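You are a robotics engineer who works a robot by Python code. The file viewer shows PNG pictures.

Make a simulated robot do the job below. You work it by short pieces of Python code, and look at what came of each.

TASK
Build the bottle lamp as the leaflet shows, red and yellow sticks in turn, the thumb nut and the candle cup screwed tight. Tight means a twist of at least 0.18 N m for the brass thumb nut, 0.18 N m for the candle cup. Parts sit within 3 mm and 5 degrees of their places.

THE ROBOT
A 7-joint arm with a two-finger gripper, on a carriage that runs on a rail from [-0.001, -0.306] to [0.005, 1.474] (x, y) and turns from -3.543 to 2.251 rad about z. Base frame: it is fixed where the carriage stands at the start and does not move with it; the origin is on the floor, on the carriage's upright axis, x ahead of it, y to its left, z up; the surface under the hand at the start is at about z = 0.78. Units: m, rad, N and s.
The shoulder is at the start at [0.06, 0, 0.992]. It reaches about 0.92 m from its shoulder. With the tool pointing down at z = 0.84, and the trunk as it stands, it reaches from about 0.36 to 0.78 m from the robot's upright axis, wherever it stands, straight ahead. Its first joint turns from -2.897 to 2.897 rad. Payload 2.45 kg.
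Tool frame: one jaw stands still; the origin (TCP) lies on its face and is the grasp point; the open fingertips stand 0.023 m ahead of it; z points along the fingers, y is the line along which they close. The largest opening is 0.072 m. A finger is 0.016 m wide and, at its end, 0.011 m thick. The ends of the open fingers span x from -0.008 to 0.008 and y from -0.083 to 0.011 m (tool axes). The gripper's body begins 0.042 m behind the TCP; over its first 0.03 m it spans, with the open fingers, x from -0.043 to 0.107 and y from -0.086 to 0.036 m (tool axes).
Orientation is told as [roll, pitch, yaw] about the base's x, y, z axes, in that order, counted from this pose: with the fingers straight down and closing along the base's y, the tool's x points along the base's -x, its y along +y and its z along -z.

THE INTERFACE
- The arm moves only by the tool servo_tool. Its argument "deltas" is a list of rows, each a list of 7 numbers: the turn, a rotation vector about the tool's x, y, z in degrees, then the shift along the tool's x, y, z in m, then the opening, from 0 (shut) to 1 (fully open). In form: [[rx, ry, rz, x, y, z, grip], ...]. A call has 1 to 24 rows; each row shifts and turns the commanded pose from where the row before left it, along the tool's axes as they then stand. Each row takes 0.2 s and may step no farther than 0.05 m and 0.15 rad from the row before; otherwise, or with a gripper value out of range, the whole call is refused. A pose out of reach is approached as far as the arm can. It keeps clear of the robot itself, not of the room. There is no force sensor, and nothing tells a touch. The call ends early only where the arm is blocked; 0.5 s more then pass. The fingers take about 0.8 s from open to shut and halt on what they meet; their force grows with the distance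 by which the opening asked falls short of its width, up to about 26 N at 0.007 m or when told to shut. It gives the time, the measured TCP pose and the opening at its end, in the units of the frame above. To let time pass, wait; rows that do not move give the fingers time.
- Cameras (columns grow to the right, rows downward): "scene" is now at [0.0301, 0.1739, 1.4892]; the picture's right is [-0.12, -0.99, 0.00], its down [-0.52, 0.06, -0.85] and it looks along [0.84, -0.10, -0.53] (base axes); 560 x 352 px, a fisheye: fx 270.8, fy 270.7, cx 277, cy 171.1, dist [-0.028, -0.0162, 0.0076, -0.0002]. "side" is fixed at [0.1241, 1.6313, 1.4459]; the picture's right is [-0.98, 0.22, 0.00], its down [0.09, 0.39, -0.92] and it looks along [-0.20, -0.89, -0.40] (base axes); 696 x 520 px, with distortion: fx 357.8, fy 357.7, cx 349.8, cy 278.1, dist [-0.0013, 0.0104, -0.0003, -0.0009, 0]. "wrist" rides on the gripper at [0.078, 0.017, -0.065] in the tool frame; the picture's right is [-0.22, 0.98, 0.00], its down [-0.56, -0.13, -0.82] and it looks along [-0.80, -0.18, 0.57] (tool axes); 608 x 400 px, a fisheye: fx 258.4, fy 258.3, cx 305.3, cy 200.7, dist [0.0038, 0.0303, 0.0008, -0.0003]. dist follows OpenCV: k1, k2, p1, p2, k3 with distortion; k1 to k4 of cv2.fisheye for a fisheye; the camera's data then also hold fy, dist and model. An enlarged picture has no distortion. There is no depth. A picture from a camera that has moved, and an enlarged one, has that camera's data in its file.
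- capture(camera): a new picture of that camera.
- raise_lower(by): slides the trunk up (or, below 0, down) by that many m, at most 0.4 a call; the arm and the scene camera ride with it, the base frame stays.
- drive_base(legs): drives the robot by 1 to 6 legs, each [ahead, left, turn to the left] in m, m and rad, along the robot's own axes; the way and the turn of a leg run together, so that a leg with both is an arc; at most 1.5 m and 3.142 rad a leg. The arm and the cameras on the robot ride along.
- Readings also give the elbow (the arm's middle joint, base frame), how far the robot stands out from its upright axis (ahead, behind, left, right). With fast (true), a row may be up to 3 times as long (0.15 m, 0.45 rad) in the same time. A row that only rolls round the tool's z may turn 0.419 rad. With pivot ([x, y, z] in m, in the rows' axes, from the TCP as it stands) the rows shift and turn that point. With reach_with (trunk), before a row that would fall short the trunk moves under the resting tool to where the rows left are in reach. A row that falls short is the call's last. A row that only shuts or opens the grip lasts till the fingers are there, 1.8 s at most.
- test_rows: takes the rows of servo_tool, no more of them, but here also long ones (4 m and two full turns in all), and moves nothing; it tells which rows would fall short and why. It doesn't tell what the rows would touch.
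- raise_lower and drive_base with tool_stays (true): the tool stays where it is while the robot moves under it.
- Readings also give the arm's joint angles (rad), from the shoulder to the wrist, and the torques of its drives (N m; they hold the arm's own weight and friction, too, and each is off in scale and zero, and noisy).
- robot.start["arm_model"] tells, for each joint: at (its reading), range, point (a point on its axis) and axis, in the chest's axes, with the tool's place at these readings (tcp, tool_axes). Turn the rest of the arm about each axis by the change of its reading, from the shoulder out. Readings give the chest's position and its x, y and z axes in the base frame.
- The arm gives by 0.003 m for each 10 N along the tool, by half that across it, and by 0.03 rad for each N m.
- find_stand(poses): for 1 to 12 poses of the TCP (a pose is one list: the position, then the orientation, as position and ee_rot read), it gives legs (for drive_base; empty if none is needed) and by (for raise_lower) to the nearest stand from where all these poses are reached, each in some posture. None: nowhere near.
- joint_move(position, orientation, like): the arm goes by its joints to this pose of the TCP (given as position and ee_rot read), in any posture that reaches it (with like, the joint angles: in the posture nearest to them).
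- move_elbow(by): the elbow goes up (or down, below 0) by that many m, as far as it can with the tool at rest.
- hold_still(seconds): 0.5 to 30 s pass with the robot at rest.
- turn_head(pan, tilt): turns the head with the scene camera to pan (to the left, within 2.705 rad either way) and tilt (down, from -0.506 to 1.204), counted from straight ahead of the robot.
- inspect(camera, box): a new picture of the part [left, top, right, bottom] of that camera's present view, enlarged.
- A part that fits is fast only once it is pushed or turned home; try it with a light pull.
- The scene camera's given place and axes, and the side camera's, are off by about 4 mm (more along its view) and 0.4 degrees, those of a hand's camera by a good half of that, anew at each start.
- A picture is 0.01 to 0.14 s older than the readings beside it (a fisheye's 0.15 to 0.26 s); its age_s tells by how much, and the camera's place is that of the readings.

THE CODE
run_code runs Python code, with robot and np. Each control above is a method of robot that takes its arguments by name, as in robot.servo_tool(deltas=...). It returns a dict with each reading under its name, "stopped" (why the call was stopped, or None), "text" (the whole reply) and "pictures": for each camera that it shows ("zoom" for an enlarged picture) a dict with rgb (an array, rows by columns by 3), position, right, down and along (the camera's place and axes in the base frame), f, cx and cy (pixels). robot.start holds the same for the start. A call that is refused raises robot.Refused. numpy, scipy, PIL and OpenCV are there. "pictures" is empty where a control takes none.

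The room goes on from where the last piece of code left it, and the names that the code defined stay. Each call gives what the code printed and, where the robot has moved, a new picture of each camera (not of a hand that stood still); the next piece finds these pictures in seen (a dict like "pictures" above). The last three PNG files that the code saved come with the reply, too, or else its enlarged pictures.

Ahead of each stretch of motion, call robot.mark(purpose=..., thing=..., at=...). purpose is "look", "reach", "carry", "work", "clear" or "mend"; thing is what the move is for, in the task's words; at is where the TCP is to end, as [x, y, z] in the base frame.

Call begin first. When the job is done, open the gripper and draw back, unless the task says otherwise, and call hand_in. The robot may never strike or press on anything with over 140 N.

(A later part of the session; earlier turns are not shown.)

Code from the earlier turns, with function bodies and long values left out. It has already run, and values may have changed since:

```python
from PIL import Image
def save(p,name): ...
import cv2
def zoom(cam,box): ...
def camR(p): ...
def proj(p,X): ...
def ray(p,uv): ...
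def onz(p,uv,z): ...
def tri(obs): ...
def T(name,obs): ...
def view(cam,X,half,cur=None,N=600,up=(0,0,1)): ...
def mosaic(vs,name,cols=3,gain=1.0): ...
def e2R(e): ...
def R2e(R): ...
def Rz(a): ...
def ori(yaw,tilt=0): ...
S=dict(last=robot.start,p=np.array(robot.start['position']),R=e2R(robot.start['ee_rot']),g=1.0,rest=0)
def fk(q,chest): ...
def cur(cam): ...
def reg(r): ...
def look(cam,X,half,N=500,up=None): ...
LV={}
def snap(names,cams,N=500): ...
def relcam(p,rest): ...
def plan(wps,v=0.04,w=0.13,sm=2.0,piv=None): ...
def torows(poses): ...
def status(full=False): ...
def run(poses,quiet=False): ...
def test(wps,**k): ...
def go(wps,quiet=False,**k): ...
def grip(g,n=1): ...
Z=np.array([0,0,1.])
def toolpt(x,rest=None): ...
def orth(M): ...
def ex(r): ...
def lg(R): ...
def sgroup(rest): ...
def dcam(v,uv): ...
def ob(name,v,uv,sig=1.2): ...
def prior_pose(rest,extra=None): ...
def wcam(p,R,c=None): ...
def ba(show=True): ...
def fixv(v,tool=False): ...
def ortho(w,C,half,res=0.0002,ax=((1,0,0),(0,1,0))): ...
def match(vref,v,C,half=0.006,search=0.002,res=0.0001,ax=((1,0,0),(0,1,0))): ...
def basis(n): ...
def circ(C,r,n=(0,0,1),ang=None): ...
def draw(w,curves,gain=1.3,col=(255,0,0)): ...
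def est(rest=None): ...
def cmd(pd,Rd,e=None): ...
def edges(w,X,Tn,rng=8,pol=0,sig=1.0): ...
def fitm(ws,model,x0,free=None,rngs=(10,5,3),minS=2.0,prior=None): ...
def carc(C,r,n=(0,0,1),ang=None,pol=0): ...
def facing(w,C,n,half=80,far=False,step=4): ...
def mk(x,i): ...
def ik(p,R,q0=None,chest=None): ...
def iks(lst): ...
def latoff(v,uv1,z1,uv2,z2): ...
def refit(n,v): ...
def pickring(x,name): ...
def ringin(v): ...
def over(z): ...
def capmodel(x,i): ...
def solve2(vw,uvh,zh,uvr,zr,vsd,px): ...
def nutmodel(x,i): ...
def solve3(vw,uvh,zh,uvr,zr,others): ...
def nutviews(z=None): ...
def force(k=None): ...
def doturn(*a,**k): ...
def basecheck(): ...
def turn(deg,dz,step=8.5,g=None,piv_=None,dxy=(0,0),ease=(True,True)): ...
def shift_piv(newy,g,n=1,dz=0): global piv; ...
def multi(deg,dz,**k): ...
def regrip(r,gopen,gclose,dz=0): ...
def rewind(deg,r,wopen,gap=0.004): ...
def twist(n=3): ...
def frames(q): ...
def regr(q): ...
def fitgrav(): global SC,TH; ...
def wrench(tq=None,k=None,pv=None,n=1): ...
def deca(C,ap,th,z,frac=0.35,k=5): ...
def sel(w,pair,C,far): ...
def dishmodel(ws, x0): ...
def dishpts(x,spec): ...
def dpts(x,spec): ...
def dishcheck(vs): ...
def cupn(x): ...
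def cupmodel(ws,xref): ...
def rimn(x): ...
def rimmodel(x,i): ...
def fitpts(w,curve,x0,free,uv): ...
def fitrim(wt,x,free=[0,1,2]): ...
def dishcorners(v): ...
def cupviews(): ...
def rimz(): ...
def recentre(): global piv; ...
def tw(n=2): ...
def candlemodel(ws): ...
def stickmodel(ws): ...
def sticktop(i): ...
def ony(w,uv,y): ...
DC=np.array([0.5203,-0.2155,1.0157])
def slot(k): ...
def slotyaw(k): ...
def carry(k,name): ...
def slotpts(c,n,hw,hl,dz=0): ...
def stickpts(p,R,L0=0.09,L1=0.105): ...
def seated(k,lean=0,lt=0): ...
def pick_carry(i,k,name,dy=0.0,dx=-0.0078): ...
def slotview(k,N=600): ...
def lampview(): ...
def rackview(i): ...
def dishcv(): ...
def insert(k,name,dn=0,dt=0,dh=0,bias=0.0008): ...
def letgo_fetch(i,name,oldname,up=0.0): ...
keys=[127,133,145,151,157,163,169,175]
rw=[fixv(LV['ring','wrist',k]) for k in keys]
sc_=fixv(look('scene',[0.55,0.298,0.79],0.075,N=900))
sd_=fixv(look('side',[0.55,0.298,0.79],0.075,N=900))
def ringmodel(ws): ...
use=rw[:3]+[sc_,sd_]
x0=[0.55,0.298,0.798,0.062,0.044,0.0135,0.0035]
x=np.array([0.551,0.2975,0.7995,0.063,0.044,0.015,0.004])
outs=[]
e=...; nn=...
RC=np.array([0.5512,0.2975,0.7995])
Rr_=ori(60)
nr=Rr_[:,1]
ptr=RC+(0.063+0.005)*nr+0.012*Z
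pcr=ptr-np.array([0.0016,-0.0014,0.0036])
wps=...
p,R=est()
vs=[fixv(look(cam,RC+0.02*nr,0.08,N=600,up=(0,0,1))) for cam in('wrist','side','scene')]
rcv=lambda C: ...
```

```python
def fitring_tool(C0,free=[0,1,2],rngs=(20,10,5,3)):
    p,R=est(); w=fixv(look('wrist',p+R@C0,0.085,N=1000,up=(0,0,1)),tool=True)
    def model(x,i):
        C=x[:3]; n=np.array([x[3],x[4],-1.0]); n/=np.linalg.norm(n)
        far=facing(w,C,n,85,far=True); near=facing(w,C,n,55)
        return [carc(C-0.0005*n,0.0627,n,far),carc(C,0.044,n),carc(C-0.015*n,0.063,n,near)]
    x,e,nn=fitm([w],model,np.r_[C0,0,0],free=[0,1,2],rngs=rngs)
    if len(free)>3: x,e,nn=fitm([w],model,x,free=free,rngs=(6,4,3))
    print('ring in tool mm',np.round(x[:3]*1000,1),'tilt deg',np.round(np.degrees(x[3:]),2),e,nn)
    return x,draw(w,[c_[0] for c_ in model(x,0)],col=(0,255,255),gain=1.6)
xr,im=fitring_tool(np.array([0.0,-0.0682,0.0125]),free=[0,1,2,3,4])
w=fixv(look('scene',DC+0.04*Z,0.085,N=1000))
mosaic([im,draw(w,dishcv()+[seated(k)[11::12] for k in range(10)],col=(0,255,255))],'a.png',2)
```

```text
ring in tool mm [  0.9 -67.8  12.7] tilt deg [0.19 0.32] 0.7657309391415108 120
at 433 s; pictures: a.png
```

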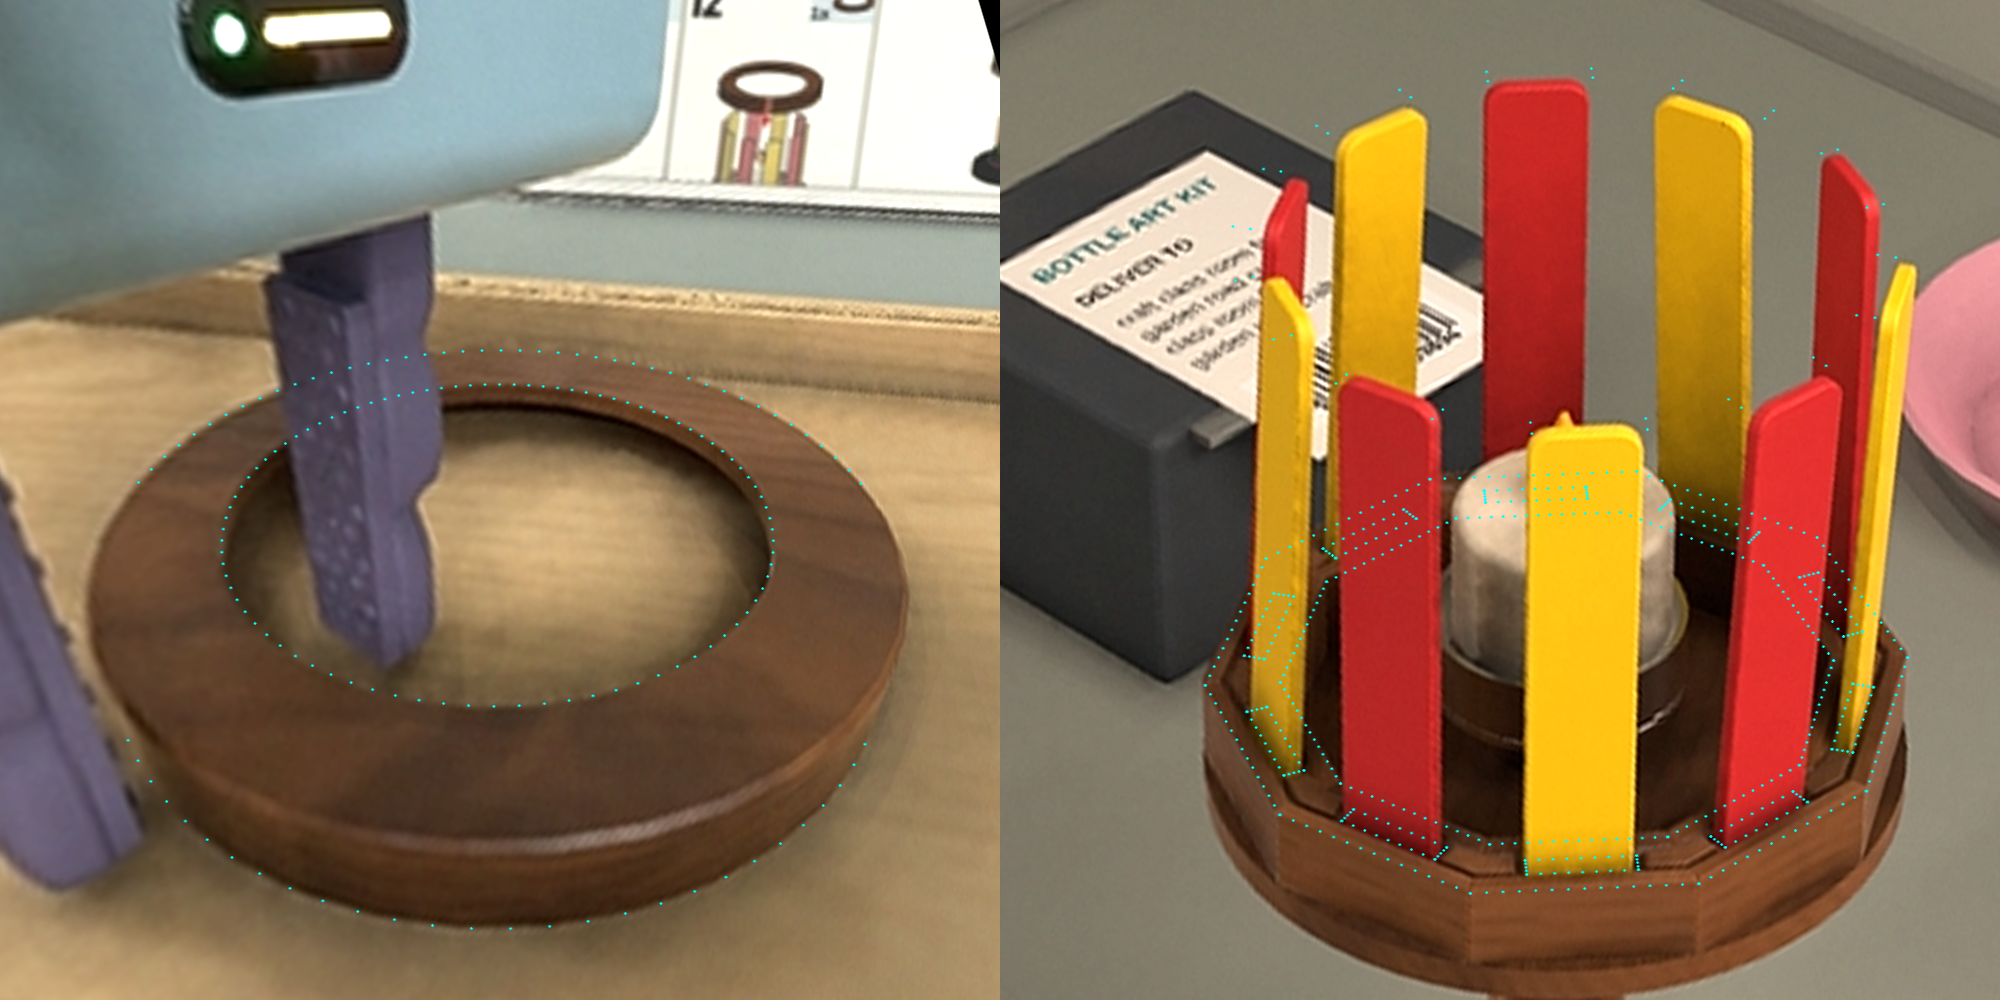

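```python
p0=S['p'].copy(); d=-0.0046*Rr_[:,1]+0.0006*Rr_[:,0]
robot.mark(purpose='reach',thing='top ring',at=list(RC+0.063*nr+0.012*Z))
r=run([(p0+0.5*d,Rr_,0.42),(p0+d,Rr_,0.35),(p0+d,Rr_,0.0),(p0+d,Rr_,0.0)])
assert 0.016<r['gripper_width']<0.022
xr,im=fitring_tool(np.array([0.0,-0.063,0.0127]),free=[0,1,2,3,4])
hr=xr[:3].copy()
a172=np.array([np.cos(np.radians(172)),np.sin(np.radians(172)),0])
Ctop=np.array([DC[0],DC[1],1.1092])
pd=Ctop+0.0012*a172+0.019*Z-Rr_@hr-np.array([0.0015,-0.0016,0.0036])
robot.mark(purpose='carry',thing='top ring',at=list(Ctop-Rr_@hr))
p1=S['p'].copy()
wps=[(p1+0.03*Z,Rr_,None,0.02),(np.array([0.478,0.03,1.155]),Rr_,None),(pd+np.array([0,0.02,0.018]),Rr_,None,0.035),(pd,Rr_,None,0.012)]
go(wps,v=0.045)
xr,im=fitring_tool(hr,free=[0,1,2,3,4])
p,R=est(); C=p+R@xr[:3]; print('ring - place mm',np.round((C-Ctop)*1000,1), wrench(pv=hr))
vs=[fixv(look(cam,DC+0.06*Z,0.095,N=1000)) for cam in('side','scene')]
mosaic([im]+[draw(w,rcv(C)+dishcv()[0::3],col=(0,255,255)) for w in vs],'a.png',2)
```

```text
rest 183 t 434.2 pos [0.4979 0.3287 0.812 ] meas-cmd mm [ 3.5 -1.4  4.1] rot err deg [-0.05  0.03 -0.24] w 0.0175 stopped None
   q [-0.325, 0.956, 0.089, 1.927, -0.349, 0.311, -0.487] tq [0.02, -22.9, 0.04, -3.66, -0.06, 0.02, 0.0] chest z 1.0917
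ring in tool mm [  3.4 -62.7  10.5] tilt deg [0.22 0.52] 0.5218553949803262 114
rest 184 t 438.9 pos [ 0.469  -0.182   1.1368] meas-cmd mm [ 4.  -2.5  1.7] rot err deg [-0.05  0.03 -0.24] w 0.0175 stopped None
   q [0.791, 0.48, 0.164, 1.578, -0.443, 1.285, -2.009] tq [-0.25, -20.6, -0.33, -8.23, 0.05, -0.18, 0.08] chest z 1.0917
ring in tool mm [  3.3 -62.5  10.3] tilt deg [0.1  0.44] 0.7660885145691904 125
ring - place mm [ 1.4 -0.8 18. ] [ 0.09  0.69  0.78 -0.15 -0.07 -0.11]
at 439 s; pictures: scene, wrist, side, a.png
```

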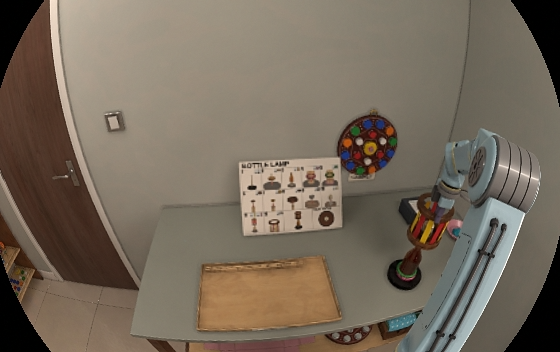

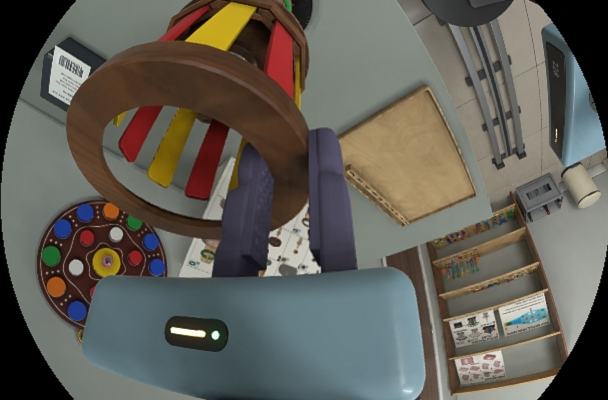

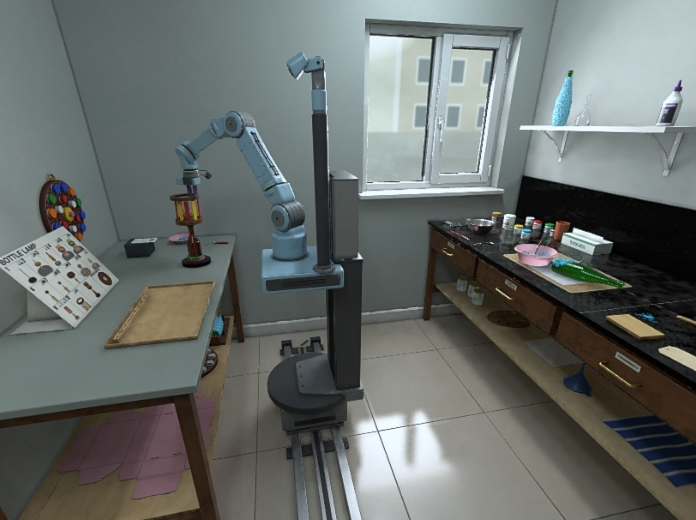

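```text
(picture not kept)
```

```python
def fit_ring_dish(C0,show='a.png',hand=True,tilt=False):
    ws=[fixv(look(cam,DC+0.055*Z,0.09,N=1000)) for cam in('side','scene')]
    def rm(x,i):
        w=ws[i]; C=x[:3]; n=np.array([x[3],x[4],1.0]); n/=np.linalg.norm(n)
        near=facing(w,C,n,80,step=3); far=facing(w,C,n,80,far=True,step=3)
        cv=[carc(C-0.015*n,x[5],n,near),carc(C-0.0004*n,x[5]-0.0004,n,far),carc(C,0.044,n,np.arange(0,360,3))]
        d=w['position']-C; d-=n*(d@n); d/=np.linalg.norm(d); s=np.cross(n,d); a=np.arcsin(x[5]/np.linalg.norm(w['position']-C))
        for sg in(-1,1):
            e=C+x[5]*(sg*np.cos(a)*s+np.sin(a)*d); zz=np.linspace(-0.013,-0.003,20)[:,None]
            cv.append((e+zz*n,e+(zz+0.0005)*n))
        return cv
    x,e,nn=fitm(ws,rm,np.r_[C0,0,0,0.0632],free=[0,1,2],rngs=(14,8,5))
    x,e,nn=fitm(ws,rm,x,free=[0,1,2,3,4,5],rngs=(5,4,3)); print('ring',np.round(x[:3]*1000,1),'tilt',np.round(np.degrees(x[3:5]),2),'R',round(x[5]*1000,1),round(e,2),nn)
    def dm(y,i):
        w=ws[i]; C=y[:3]; cv=[carc(C,y[3],Z,facing(w,C,Z,80,step=3))]
        d=w['position']-C; d[2]=0; d/=np.linalg.norm(d); s=np.cross(Z,d); a=np.arcsin(y[3]/np.linalg.norm(w['position']-C))
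        for sg in(-1,1):
            e=C+y[3]*(sg*np.cos(a)*s+np.sin(a)*d); zz=np.linspace(0.001,0.003,10)[:,None]
            cv.append((e+zz*Z,e+(zz+0.0005)*Z))
        return cv
    y,e,nn=fitm(ws,dm,np.r_[DC[:2],0.995,0.0615],rngs=(14,8,5,3)); print('dish plate',np.round(y*1000,1),round(e,2),nn)
    print('ring - dish mm',np.round((x[:3]-y[:3])*1000,1))
    mosaic([draw(w,[c_[0] for c_ in rm(x,i)+dm(y,i)],col=(0,255,255)) for i,w in enumerate(ws)],show,2)
    return x,y
xR,yD=fit_ring_dish(C)
```

```text
ring [ 521.9 -214.7 1126.8] tilt [-0.24  0.45] R 63.7 0.71 389
dish plate [ 520.3 -215.   994.8   61.3] 0.42 94
ring - dish mm [  1.6   0.3 132. ]
at 439 s; pictures: a.png
```

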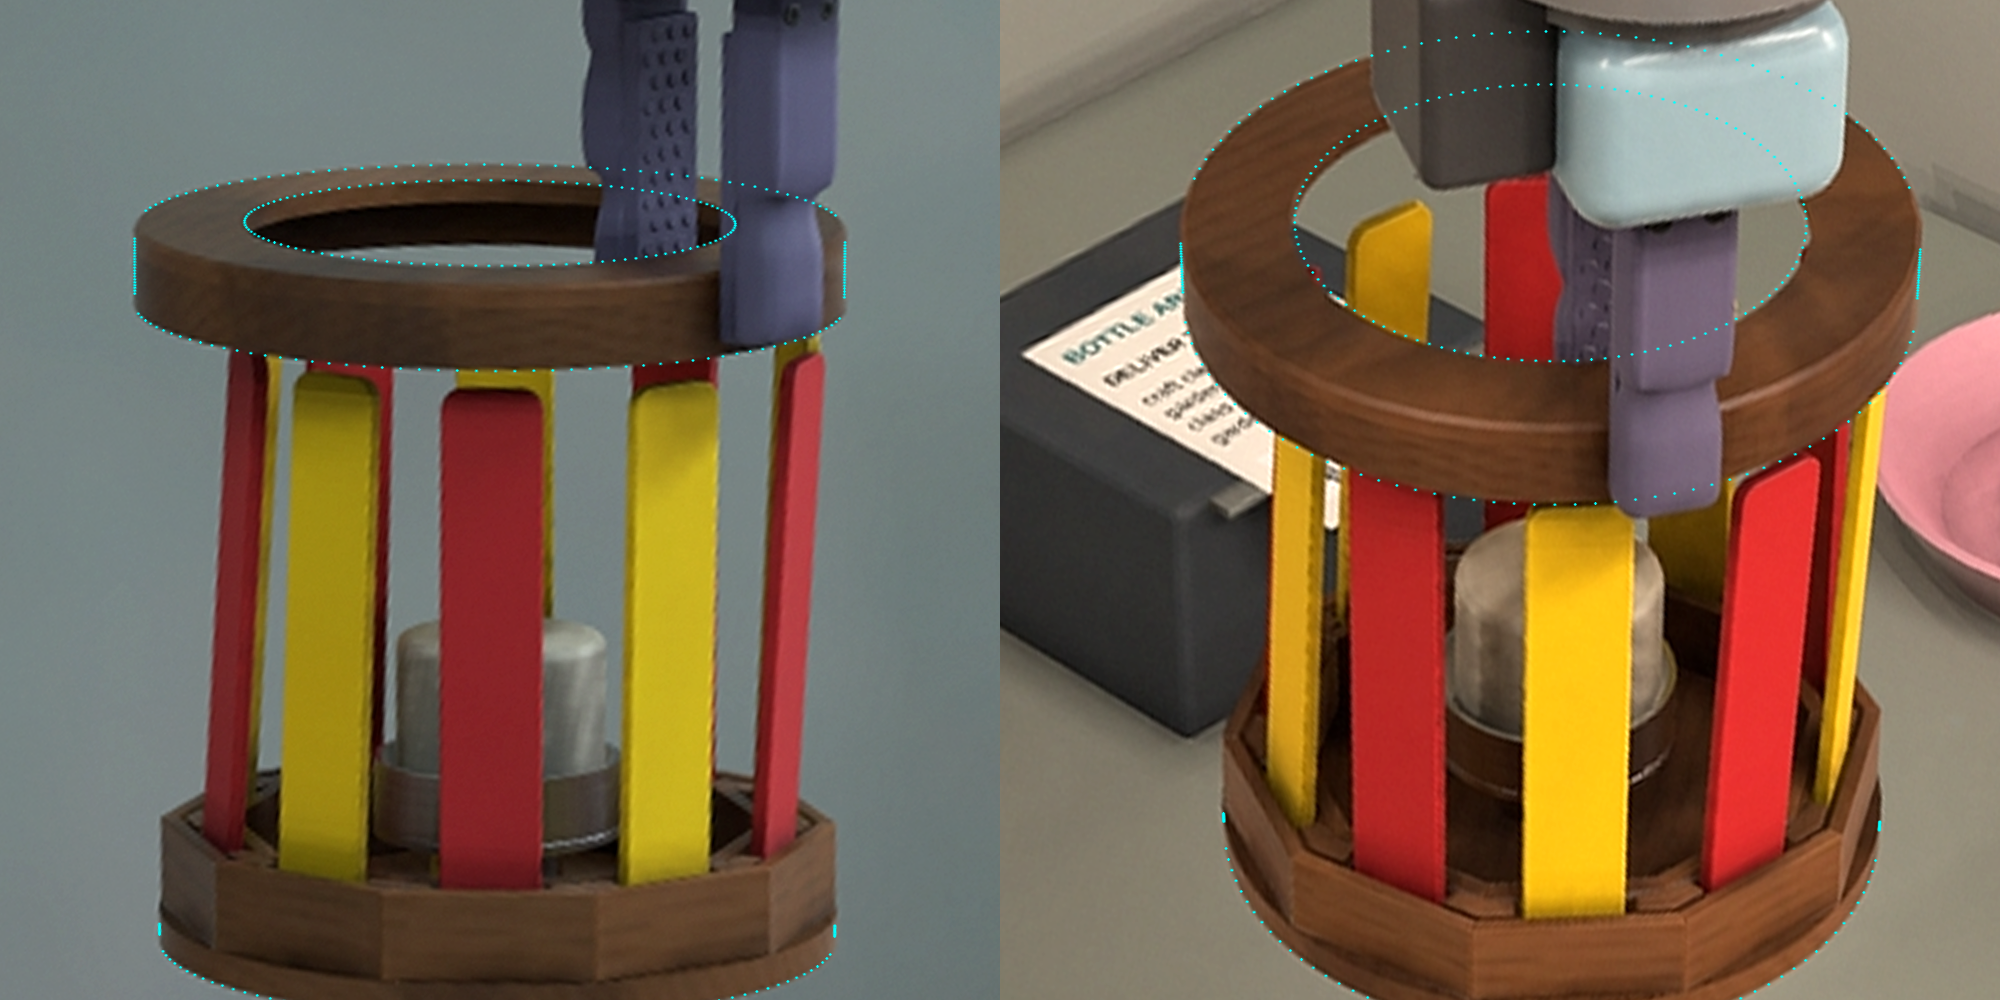

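```python
robot.mark(purpose='carry',thing='top ring',at=list(Ctop-Rr_@hr))
p0=S['p']+np.array([-0.0020,-0.0002,0])
go([(p0-0.003*Z,Rr_,None),(p0-0.012*Z,Rr_,None)],v=0.005,sm=0.8)
print(wrench(pv=hr))
xR,yD=fit_ring_dish(xR[:3]+np.array([-0.002,0,-0.012]))
```

```text
rest 185 t 439.9 pos [ 0.4655 -0.1817  1.1257] meas-cmd mm [ 2.5 -2.   2.6] rot err deg [-0.05  0.03 -0.24] w 0.0175 stopped None
   q [0.796, 0.485, 0.164, 1.607, -0.431, 1.243, -1.998] tq [0.21, -19.42, -0.56, -8.06, 0.03, -0.16, 0.03] chest z 1.0917
[ 0.57 -0.73 -0.5   0.09 -0.01 -0.01]
ring [ 518.4 -214.8 1115.8] tilt [-0.14  0.46] R 63.6 0.79 367
dish plate [ 520.3 -215.   994.8   61.3] 0.46 95
ring - dish mm [ -1.9   0.2 121.1]
at 440 s; pictures: scene, wrist, side, a.png
```

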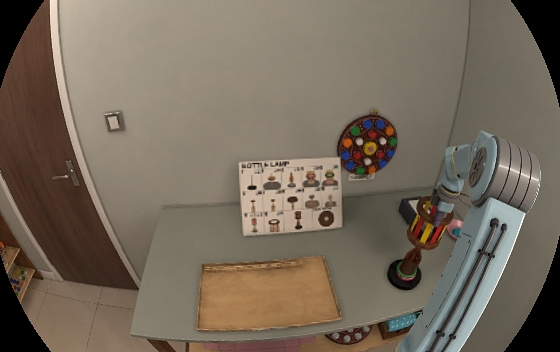

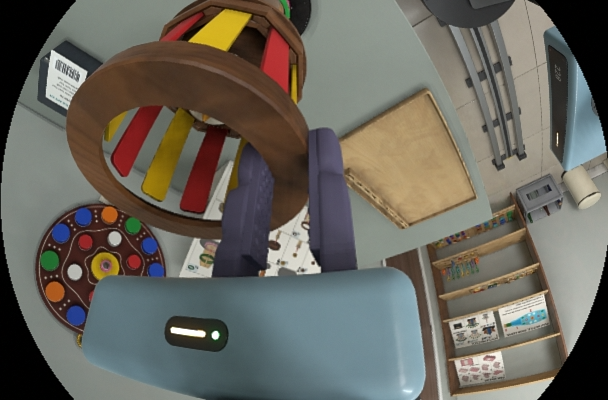

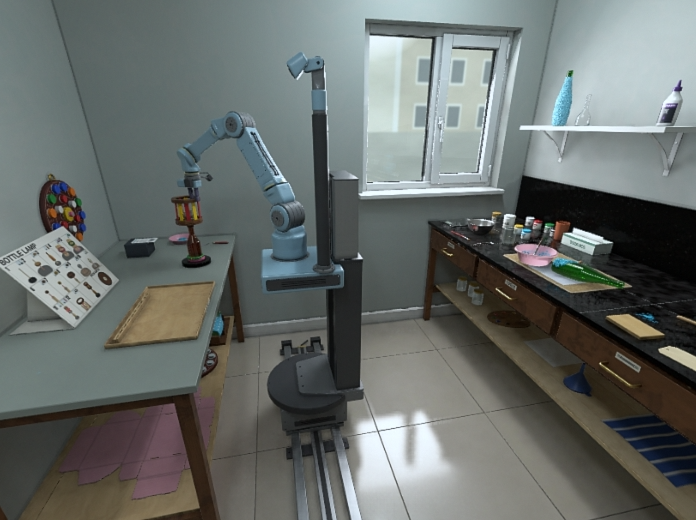

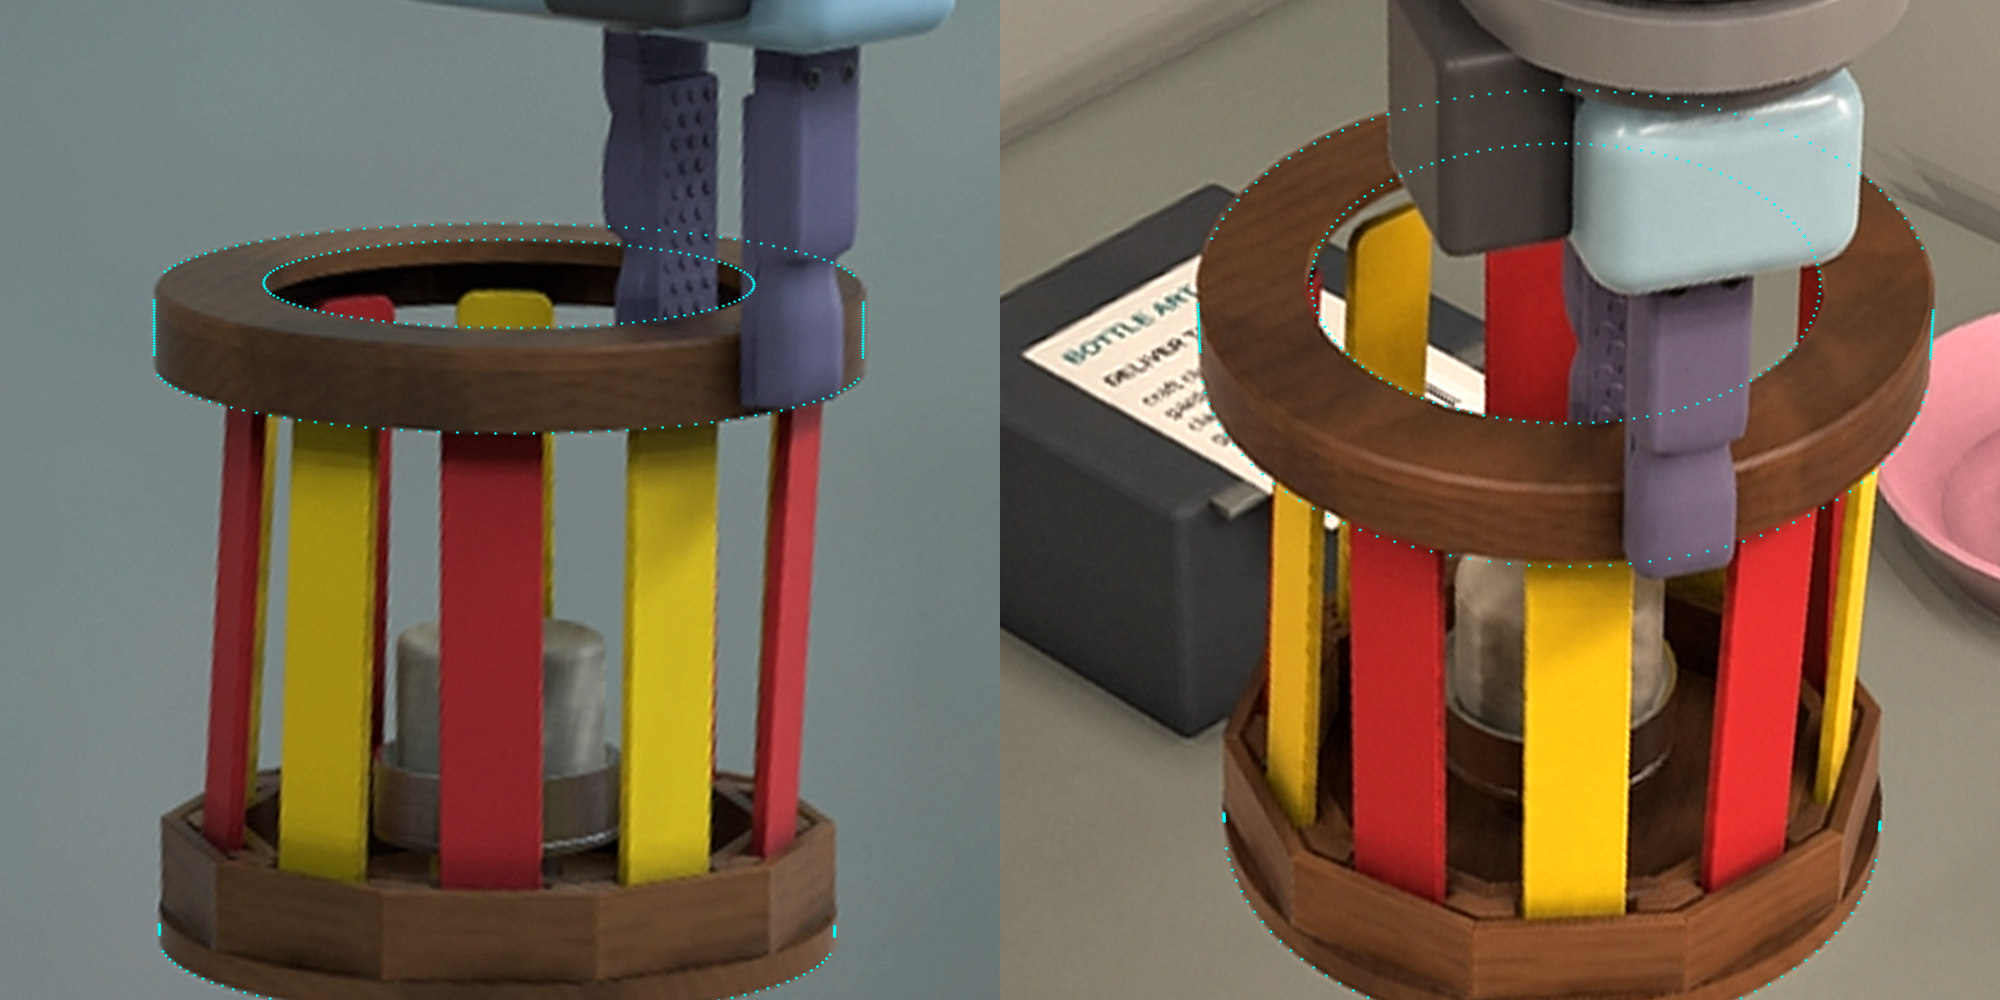

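```python
p0=S['p']+np.array([0.0017,-0.0002,0])
go([(p0-0.003*Z,Rr_,None),(p0-0.0074*Z,Rr_,None)],v=0.003,sm=0.8)
print(wrench(pv=hr))
xR,yD=fit_ring_dish(xR[:3]+np.array([0.0017,0,-0.0068]))
```

```text
rest 186 t 440.9 pos [ 0.467  -0.1829  1.1209] meas-cmd mm [ 2.3 -3.   5.2] rot err deg [-0.11 -0.07 -0.24] w 0.0175 stopped None
   q [0.794, 0.496, 0.164, 1.609, -0.428, 1.227, -1.99] tq [0.44, -17.46, 0.11, -6.21, 0.08, -0.11, -0.01] chest z 1.0917
[ 0.04 -0.25 -5.04 -0.03 -0.3   0.03]
ring [ 520.5 -215.5 1110.4] tilt [-0.41  0.53] R 63.7 0.65 394
dish plate [ 520.3 -215.   994.8   61.3] 0.27 95
ring - dish mm [  0.2  -0.5 115.5]
at 441 s; pictures: scene, wrist, side, a.png
```

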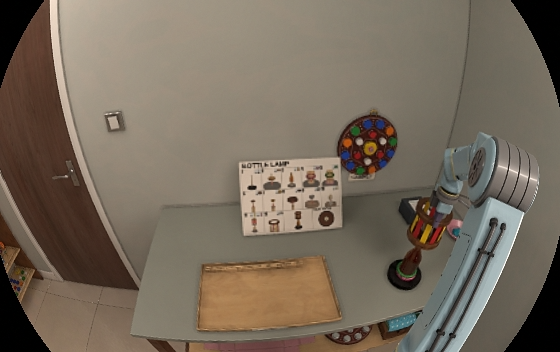

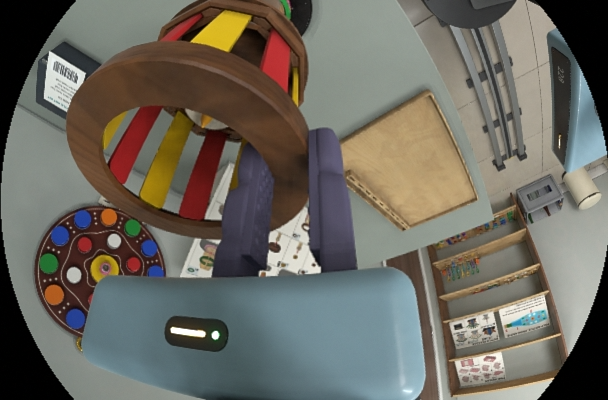

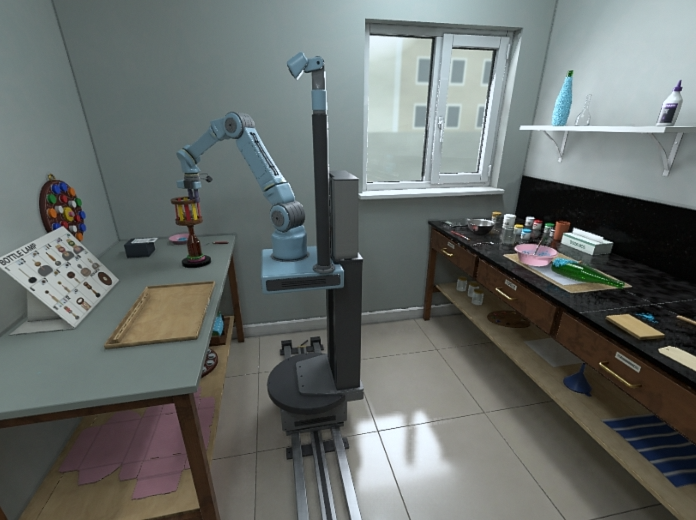

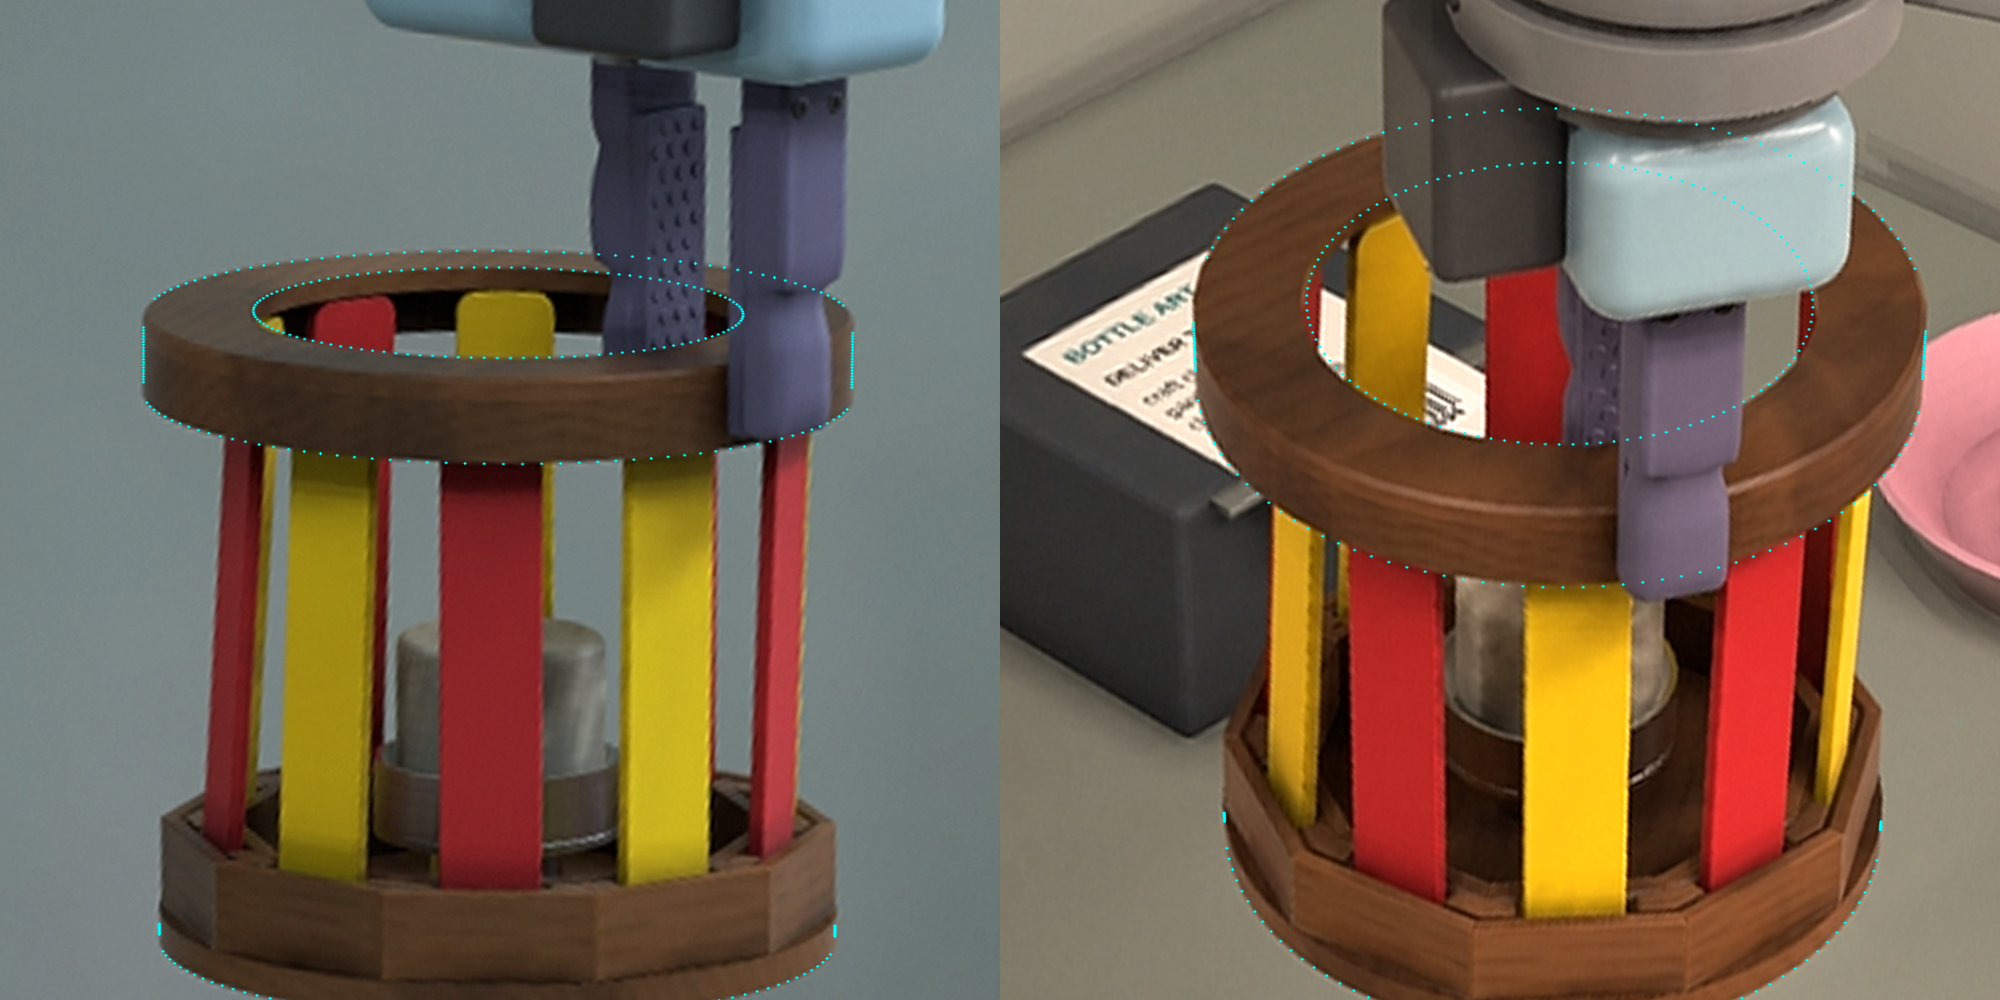

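```python
p0=S['p']+0.0012*Z; ty=Rr_[:,1]
pend=np.array([0.44,-0.03,1.20])
robot.mark(purpose='clear',thing='top ring',at=list(pend))
rows=[(p0,Rr_,0.0),(p0,Rr_,0.3),(p0+0.0005*ty,Rr_,0.38),(p0+0.003*ty,Rr_,0.45),(p0+0.005*ty+0.005*Z,Rr_,0.48),(p0+0.0055*ty+0.018*Z,Rr_,0.5)]
S_=dict(p=S['p'],R=S['R'],g=S['g']); S['p'],S['R'],S['g']=rows[-1]
more=plan([(p0+0.006*ty+0.055*Z,Rr_,0.6,0.025),(pend,Rr_,1.0)],v=0.04,sm=1.5)
S.update(S_)
run(rows+more)
xR,yD=fit_ring_dish(xR[:3]+np.array([0,0,-0.0007]))
```

```text
rest 187 t 444.0 pos [ 0.4425 -0.0332  1.2021] meas-cmd mm [ 2.5 -3.2  2.1] rot err deg [ 0.17 -0.16 -0.24] w 0.072 stopped None
   q [0.639, 0.187, 0.229, 1.817, -0.422, 1.347, -1.82] tq [0.07, -13.14, -0.54, -8.32, 0.05, -0.17, -0.03] chest z 1.0916
ring [ 520.1 -215.4 1110.2] tilt [-0.08  0.29] R 63.7 0.73 469
dish plate [ 520.3 -215.1  994.8   61.3] 0.29 94
ring - dish mm [ -0.2  -0.3 115.4]
at 444 s; pictures: scene, wrist, side, a.png
```

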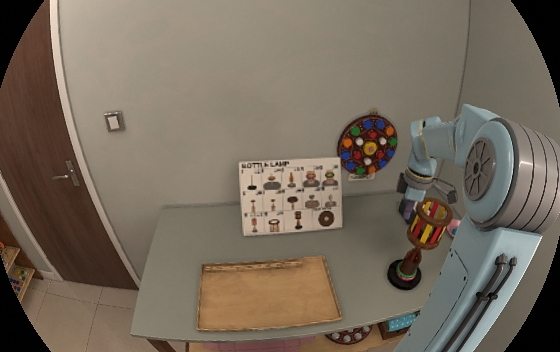

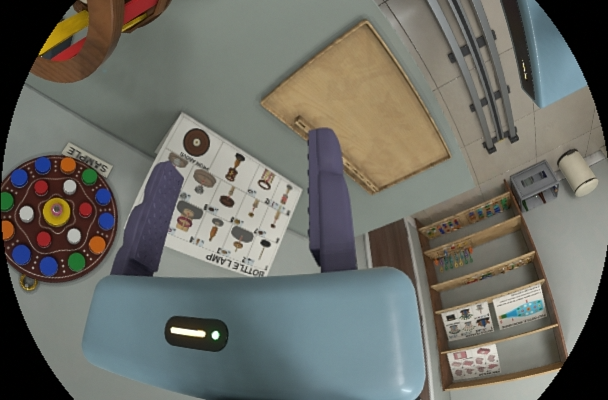

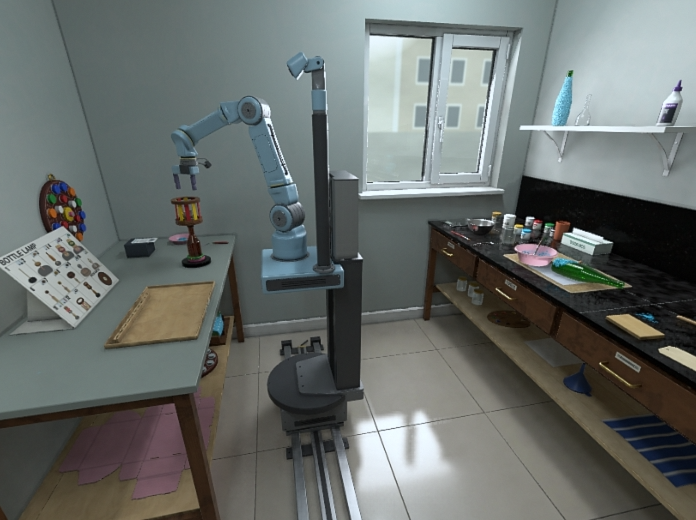

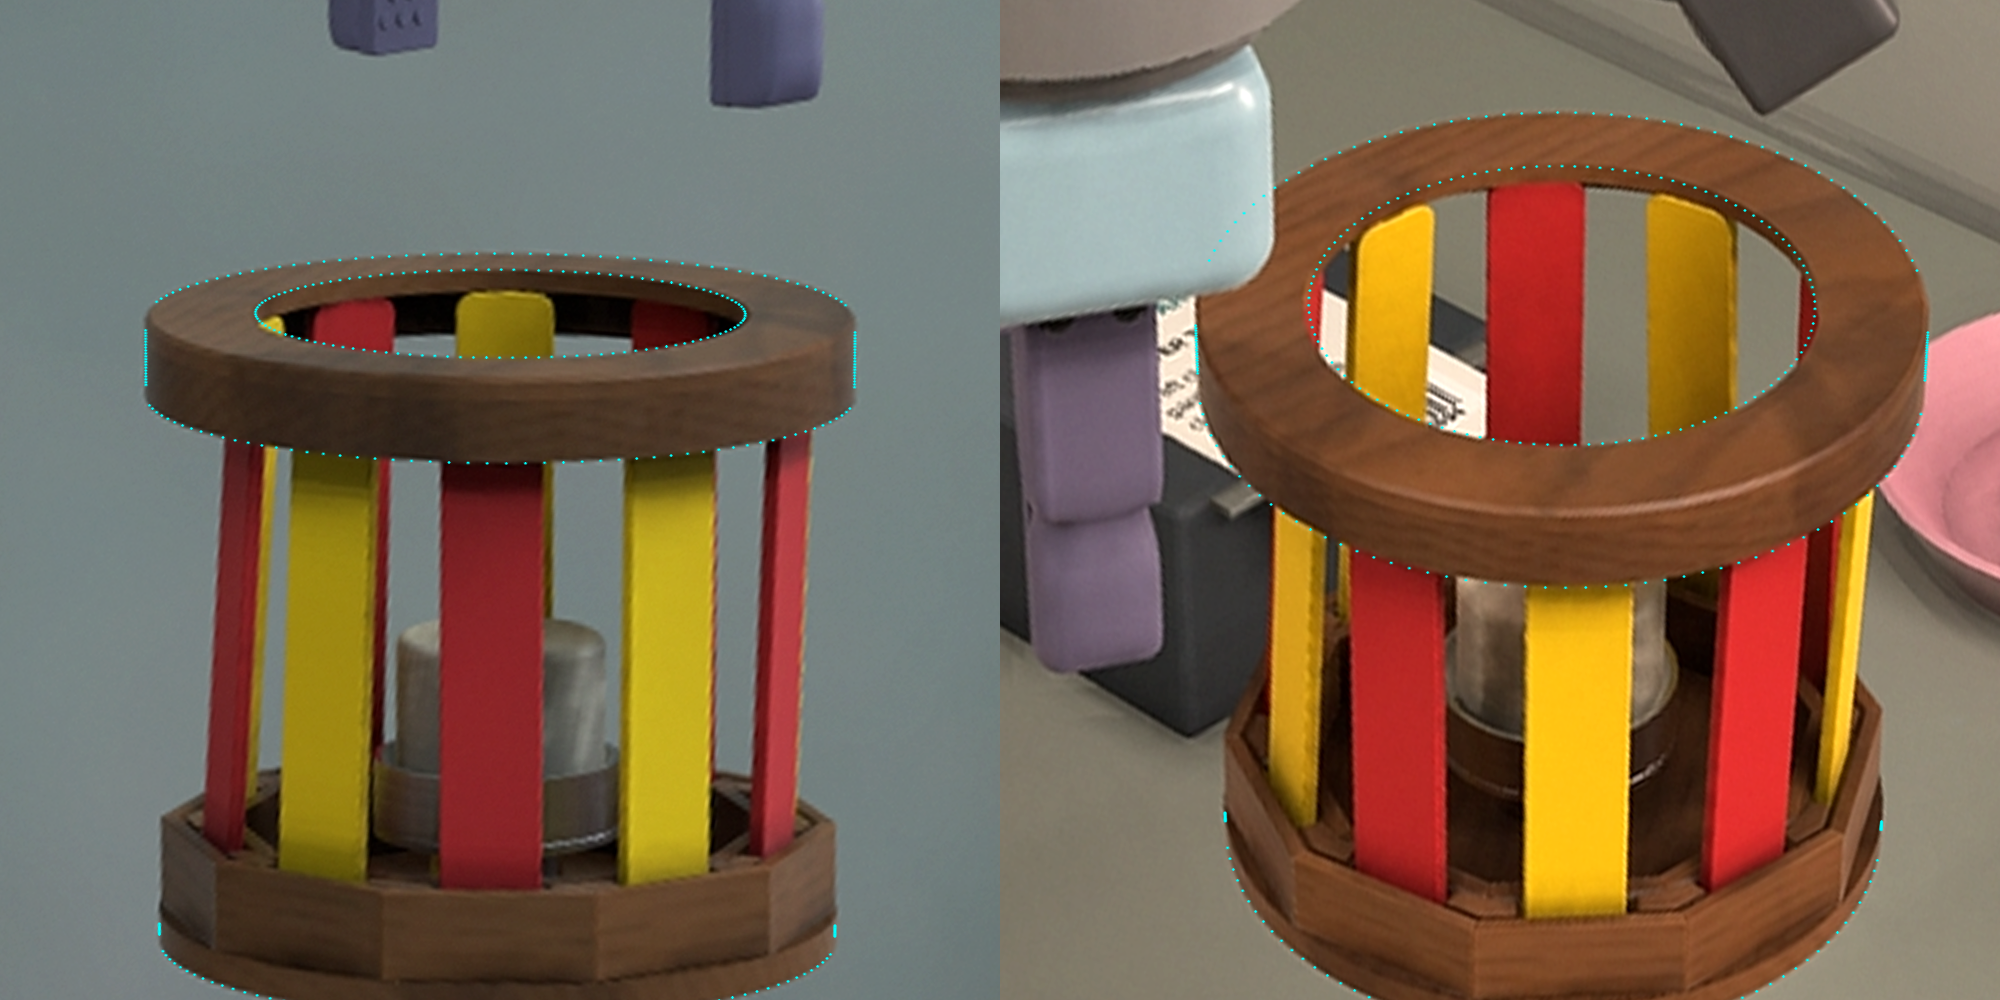

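```python
B=np.array([0.520,-0.216,0.80])
wb=[fixv(look(cam,B+0.01*Z,0.085,N=1000)) for cam in('side','scene')]
mosaic(wb,'a.png',2,1.5)
wl=[fixv(look(cam,B+0.15*Z,0.19,N=900)) for cam in('side','scene')]
mosaic(wl,'b.png',2,1.3)
z1=zoom('scene',[262,195,342,240]); Image.fromarray(cv2.resize(z1['rgb'],None,fx=2,fy=2,interpolation=cv2.INTER_CUBIC)).save('c.png')
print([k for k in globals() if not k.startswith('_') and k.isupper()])
```

```text
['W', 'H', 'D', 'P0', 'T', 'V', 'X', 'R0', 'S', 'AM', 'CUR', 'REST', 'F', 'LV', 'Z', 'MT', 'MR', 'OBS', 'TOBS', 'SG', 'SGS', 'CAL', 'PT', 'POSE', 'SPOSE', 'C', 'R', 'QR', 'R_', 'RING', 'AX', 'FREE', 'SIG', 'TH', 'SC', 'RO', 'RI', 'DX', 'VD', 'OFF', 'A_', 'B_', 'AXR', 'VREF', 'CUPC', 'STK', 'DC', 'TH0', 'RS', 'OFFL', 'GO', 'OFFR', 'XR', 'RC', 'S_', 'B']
at 444 s; pictures: a.png, b.png, c.png
```

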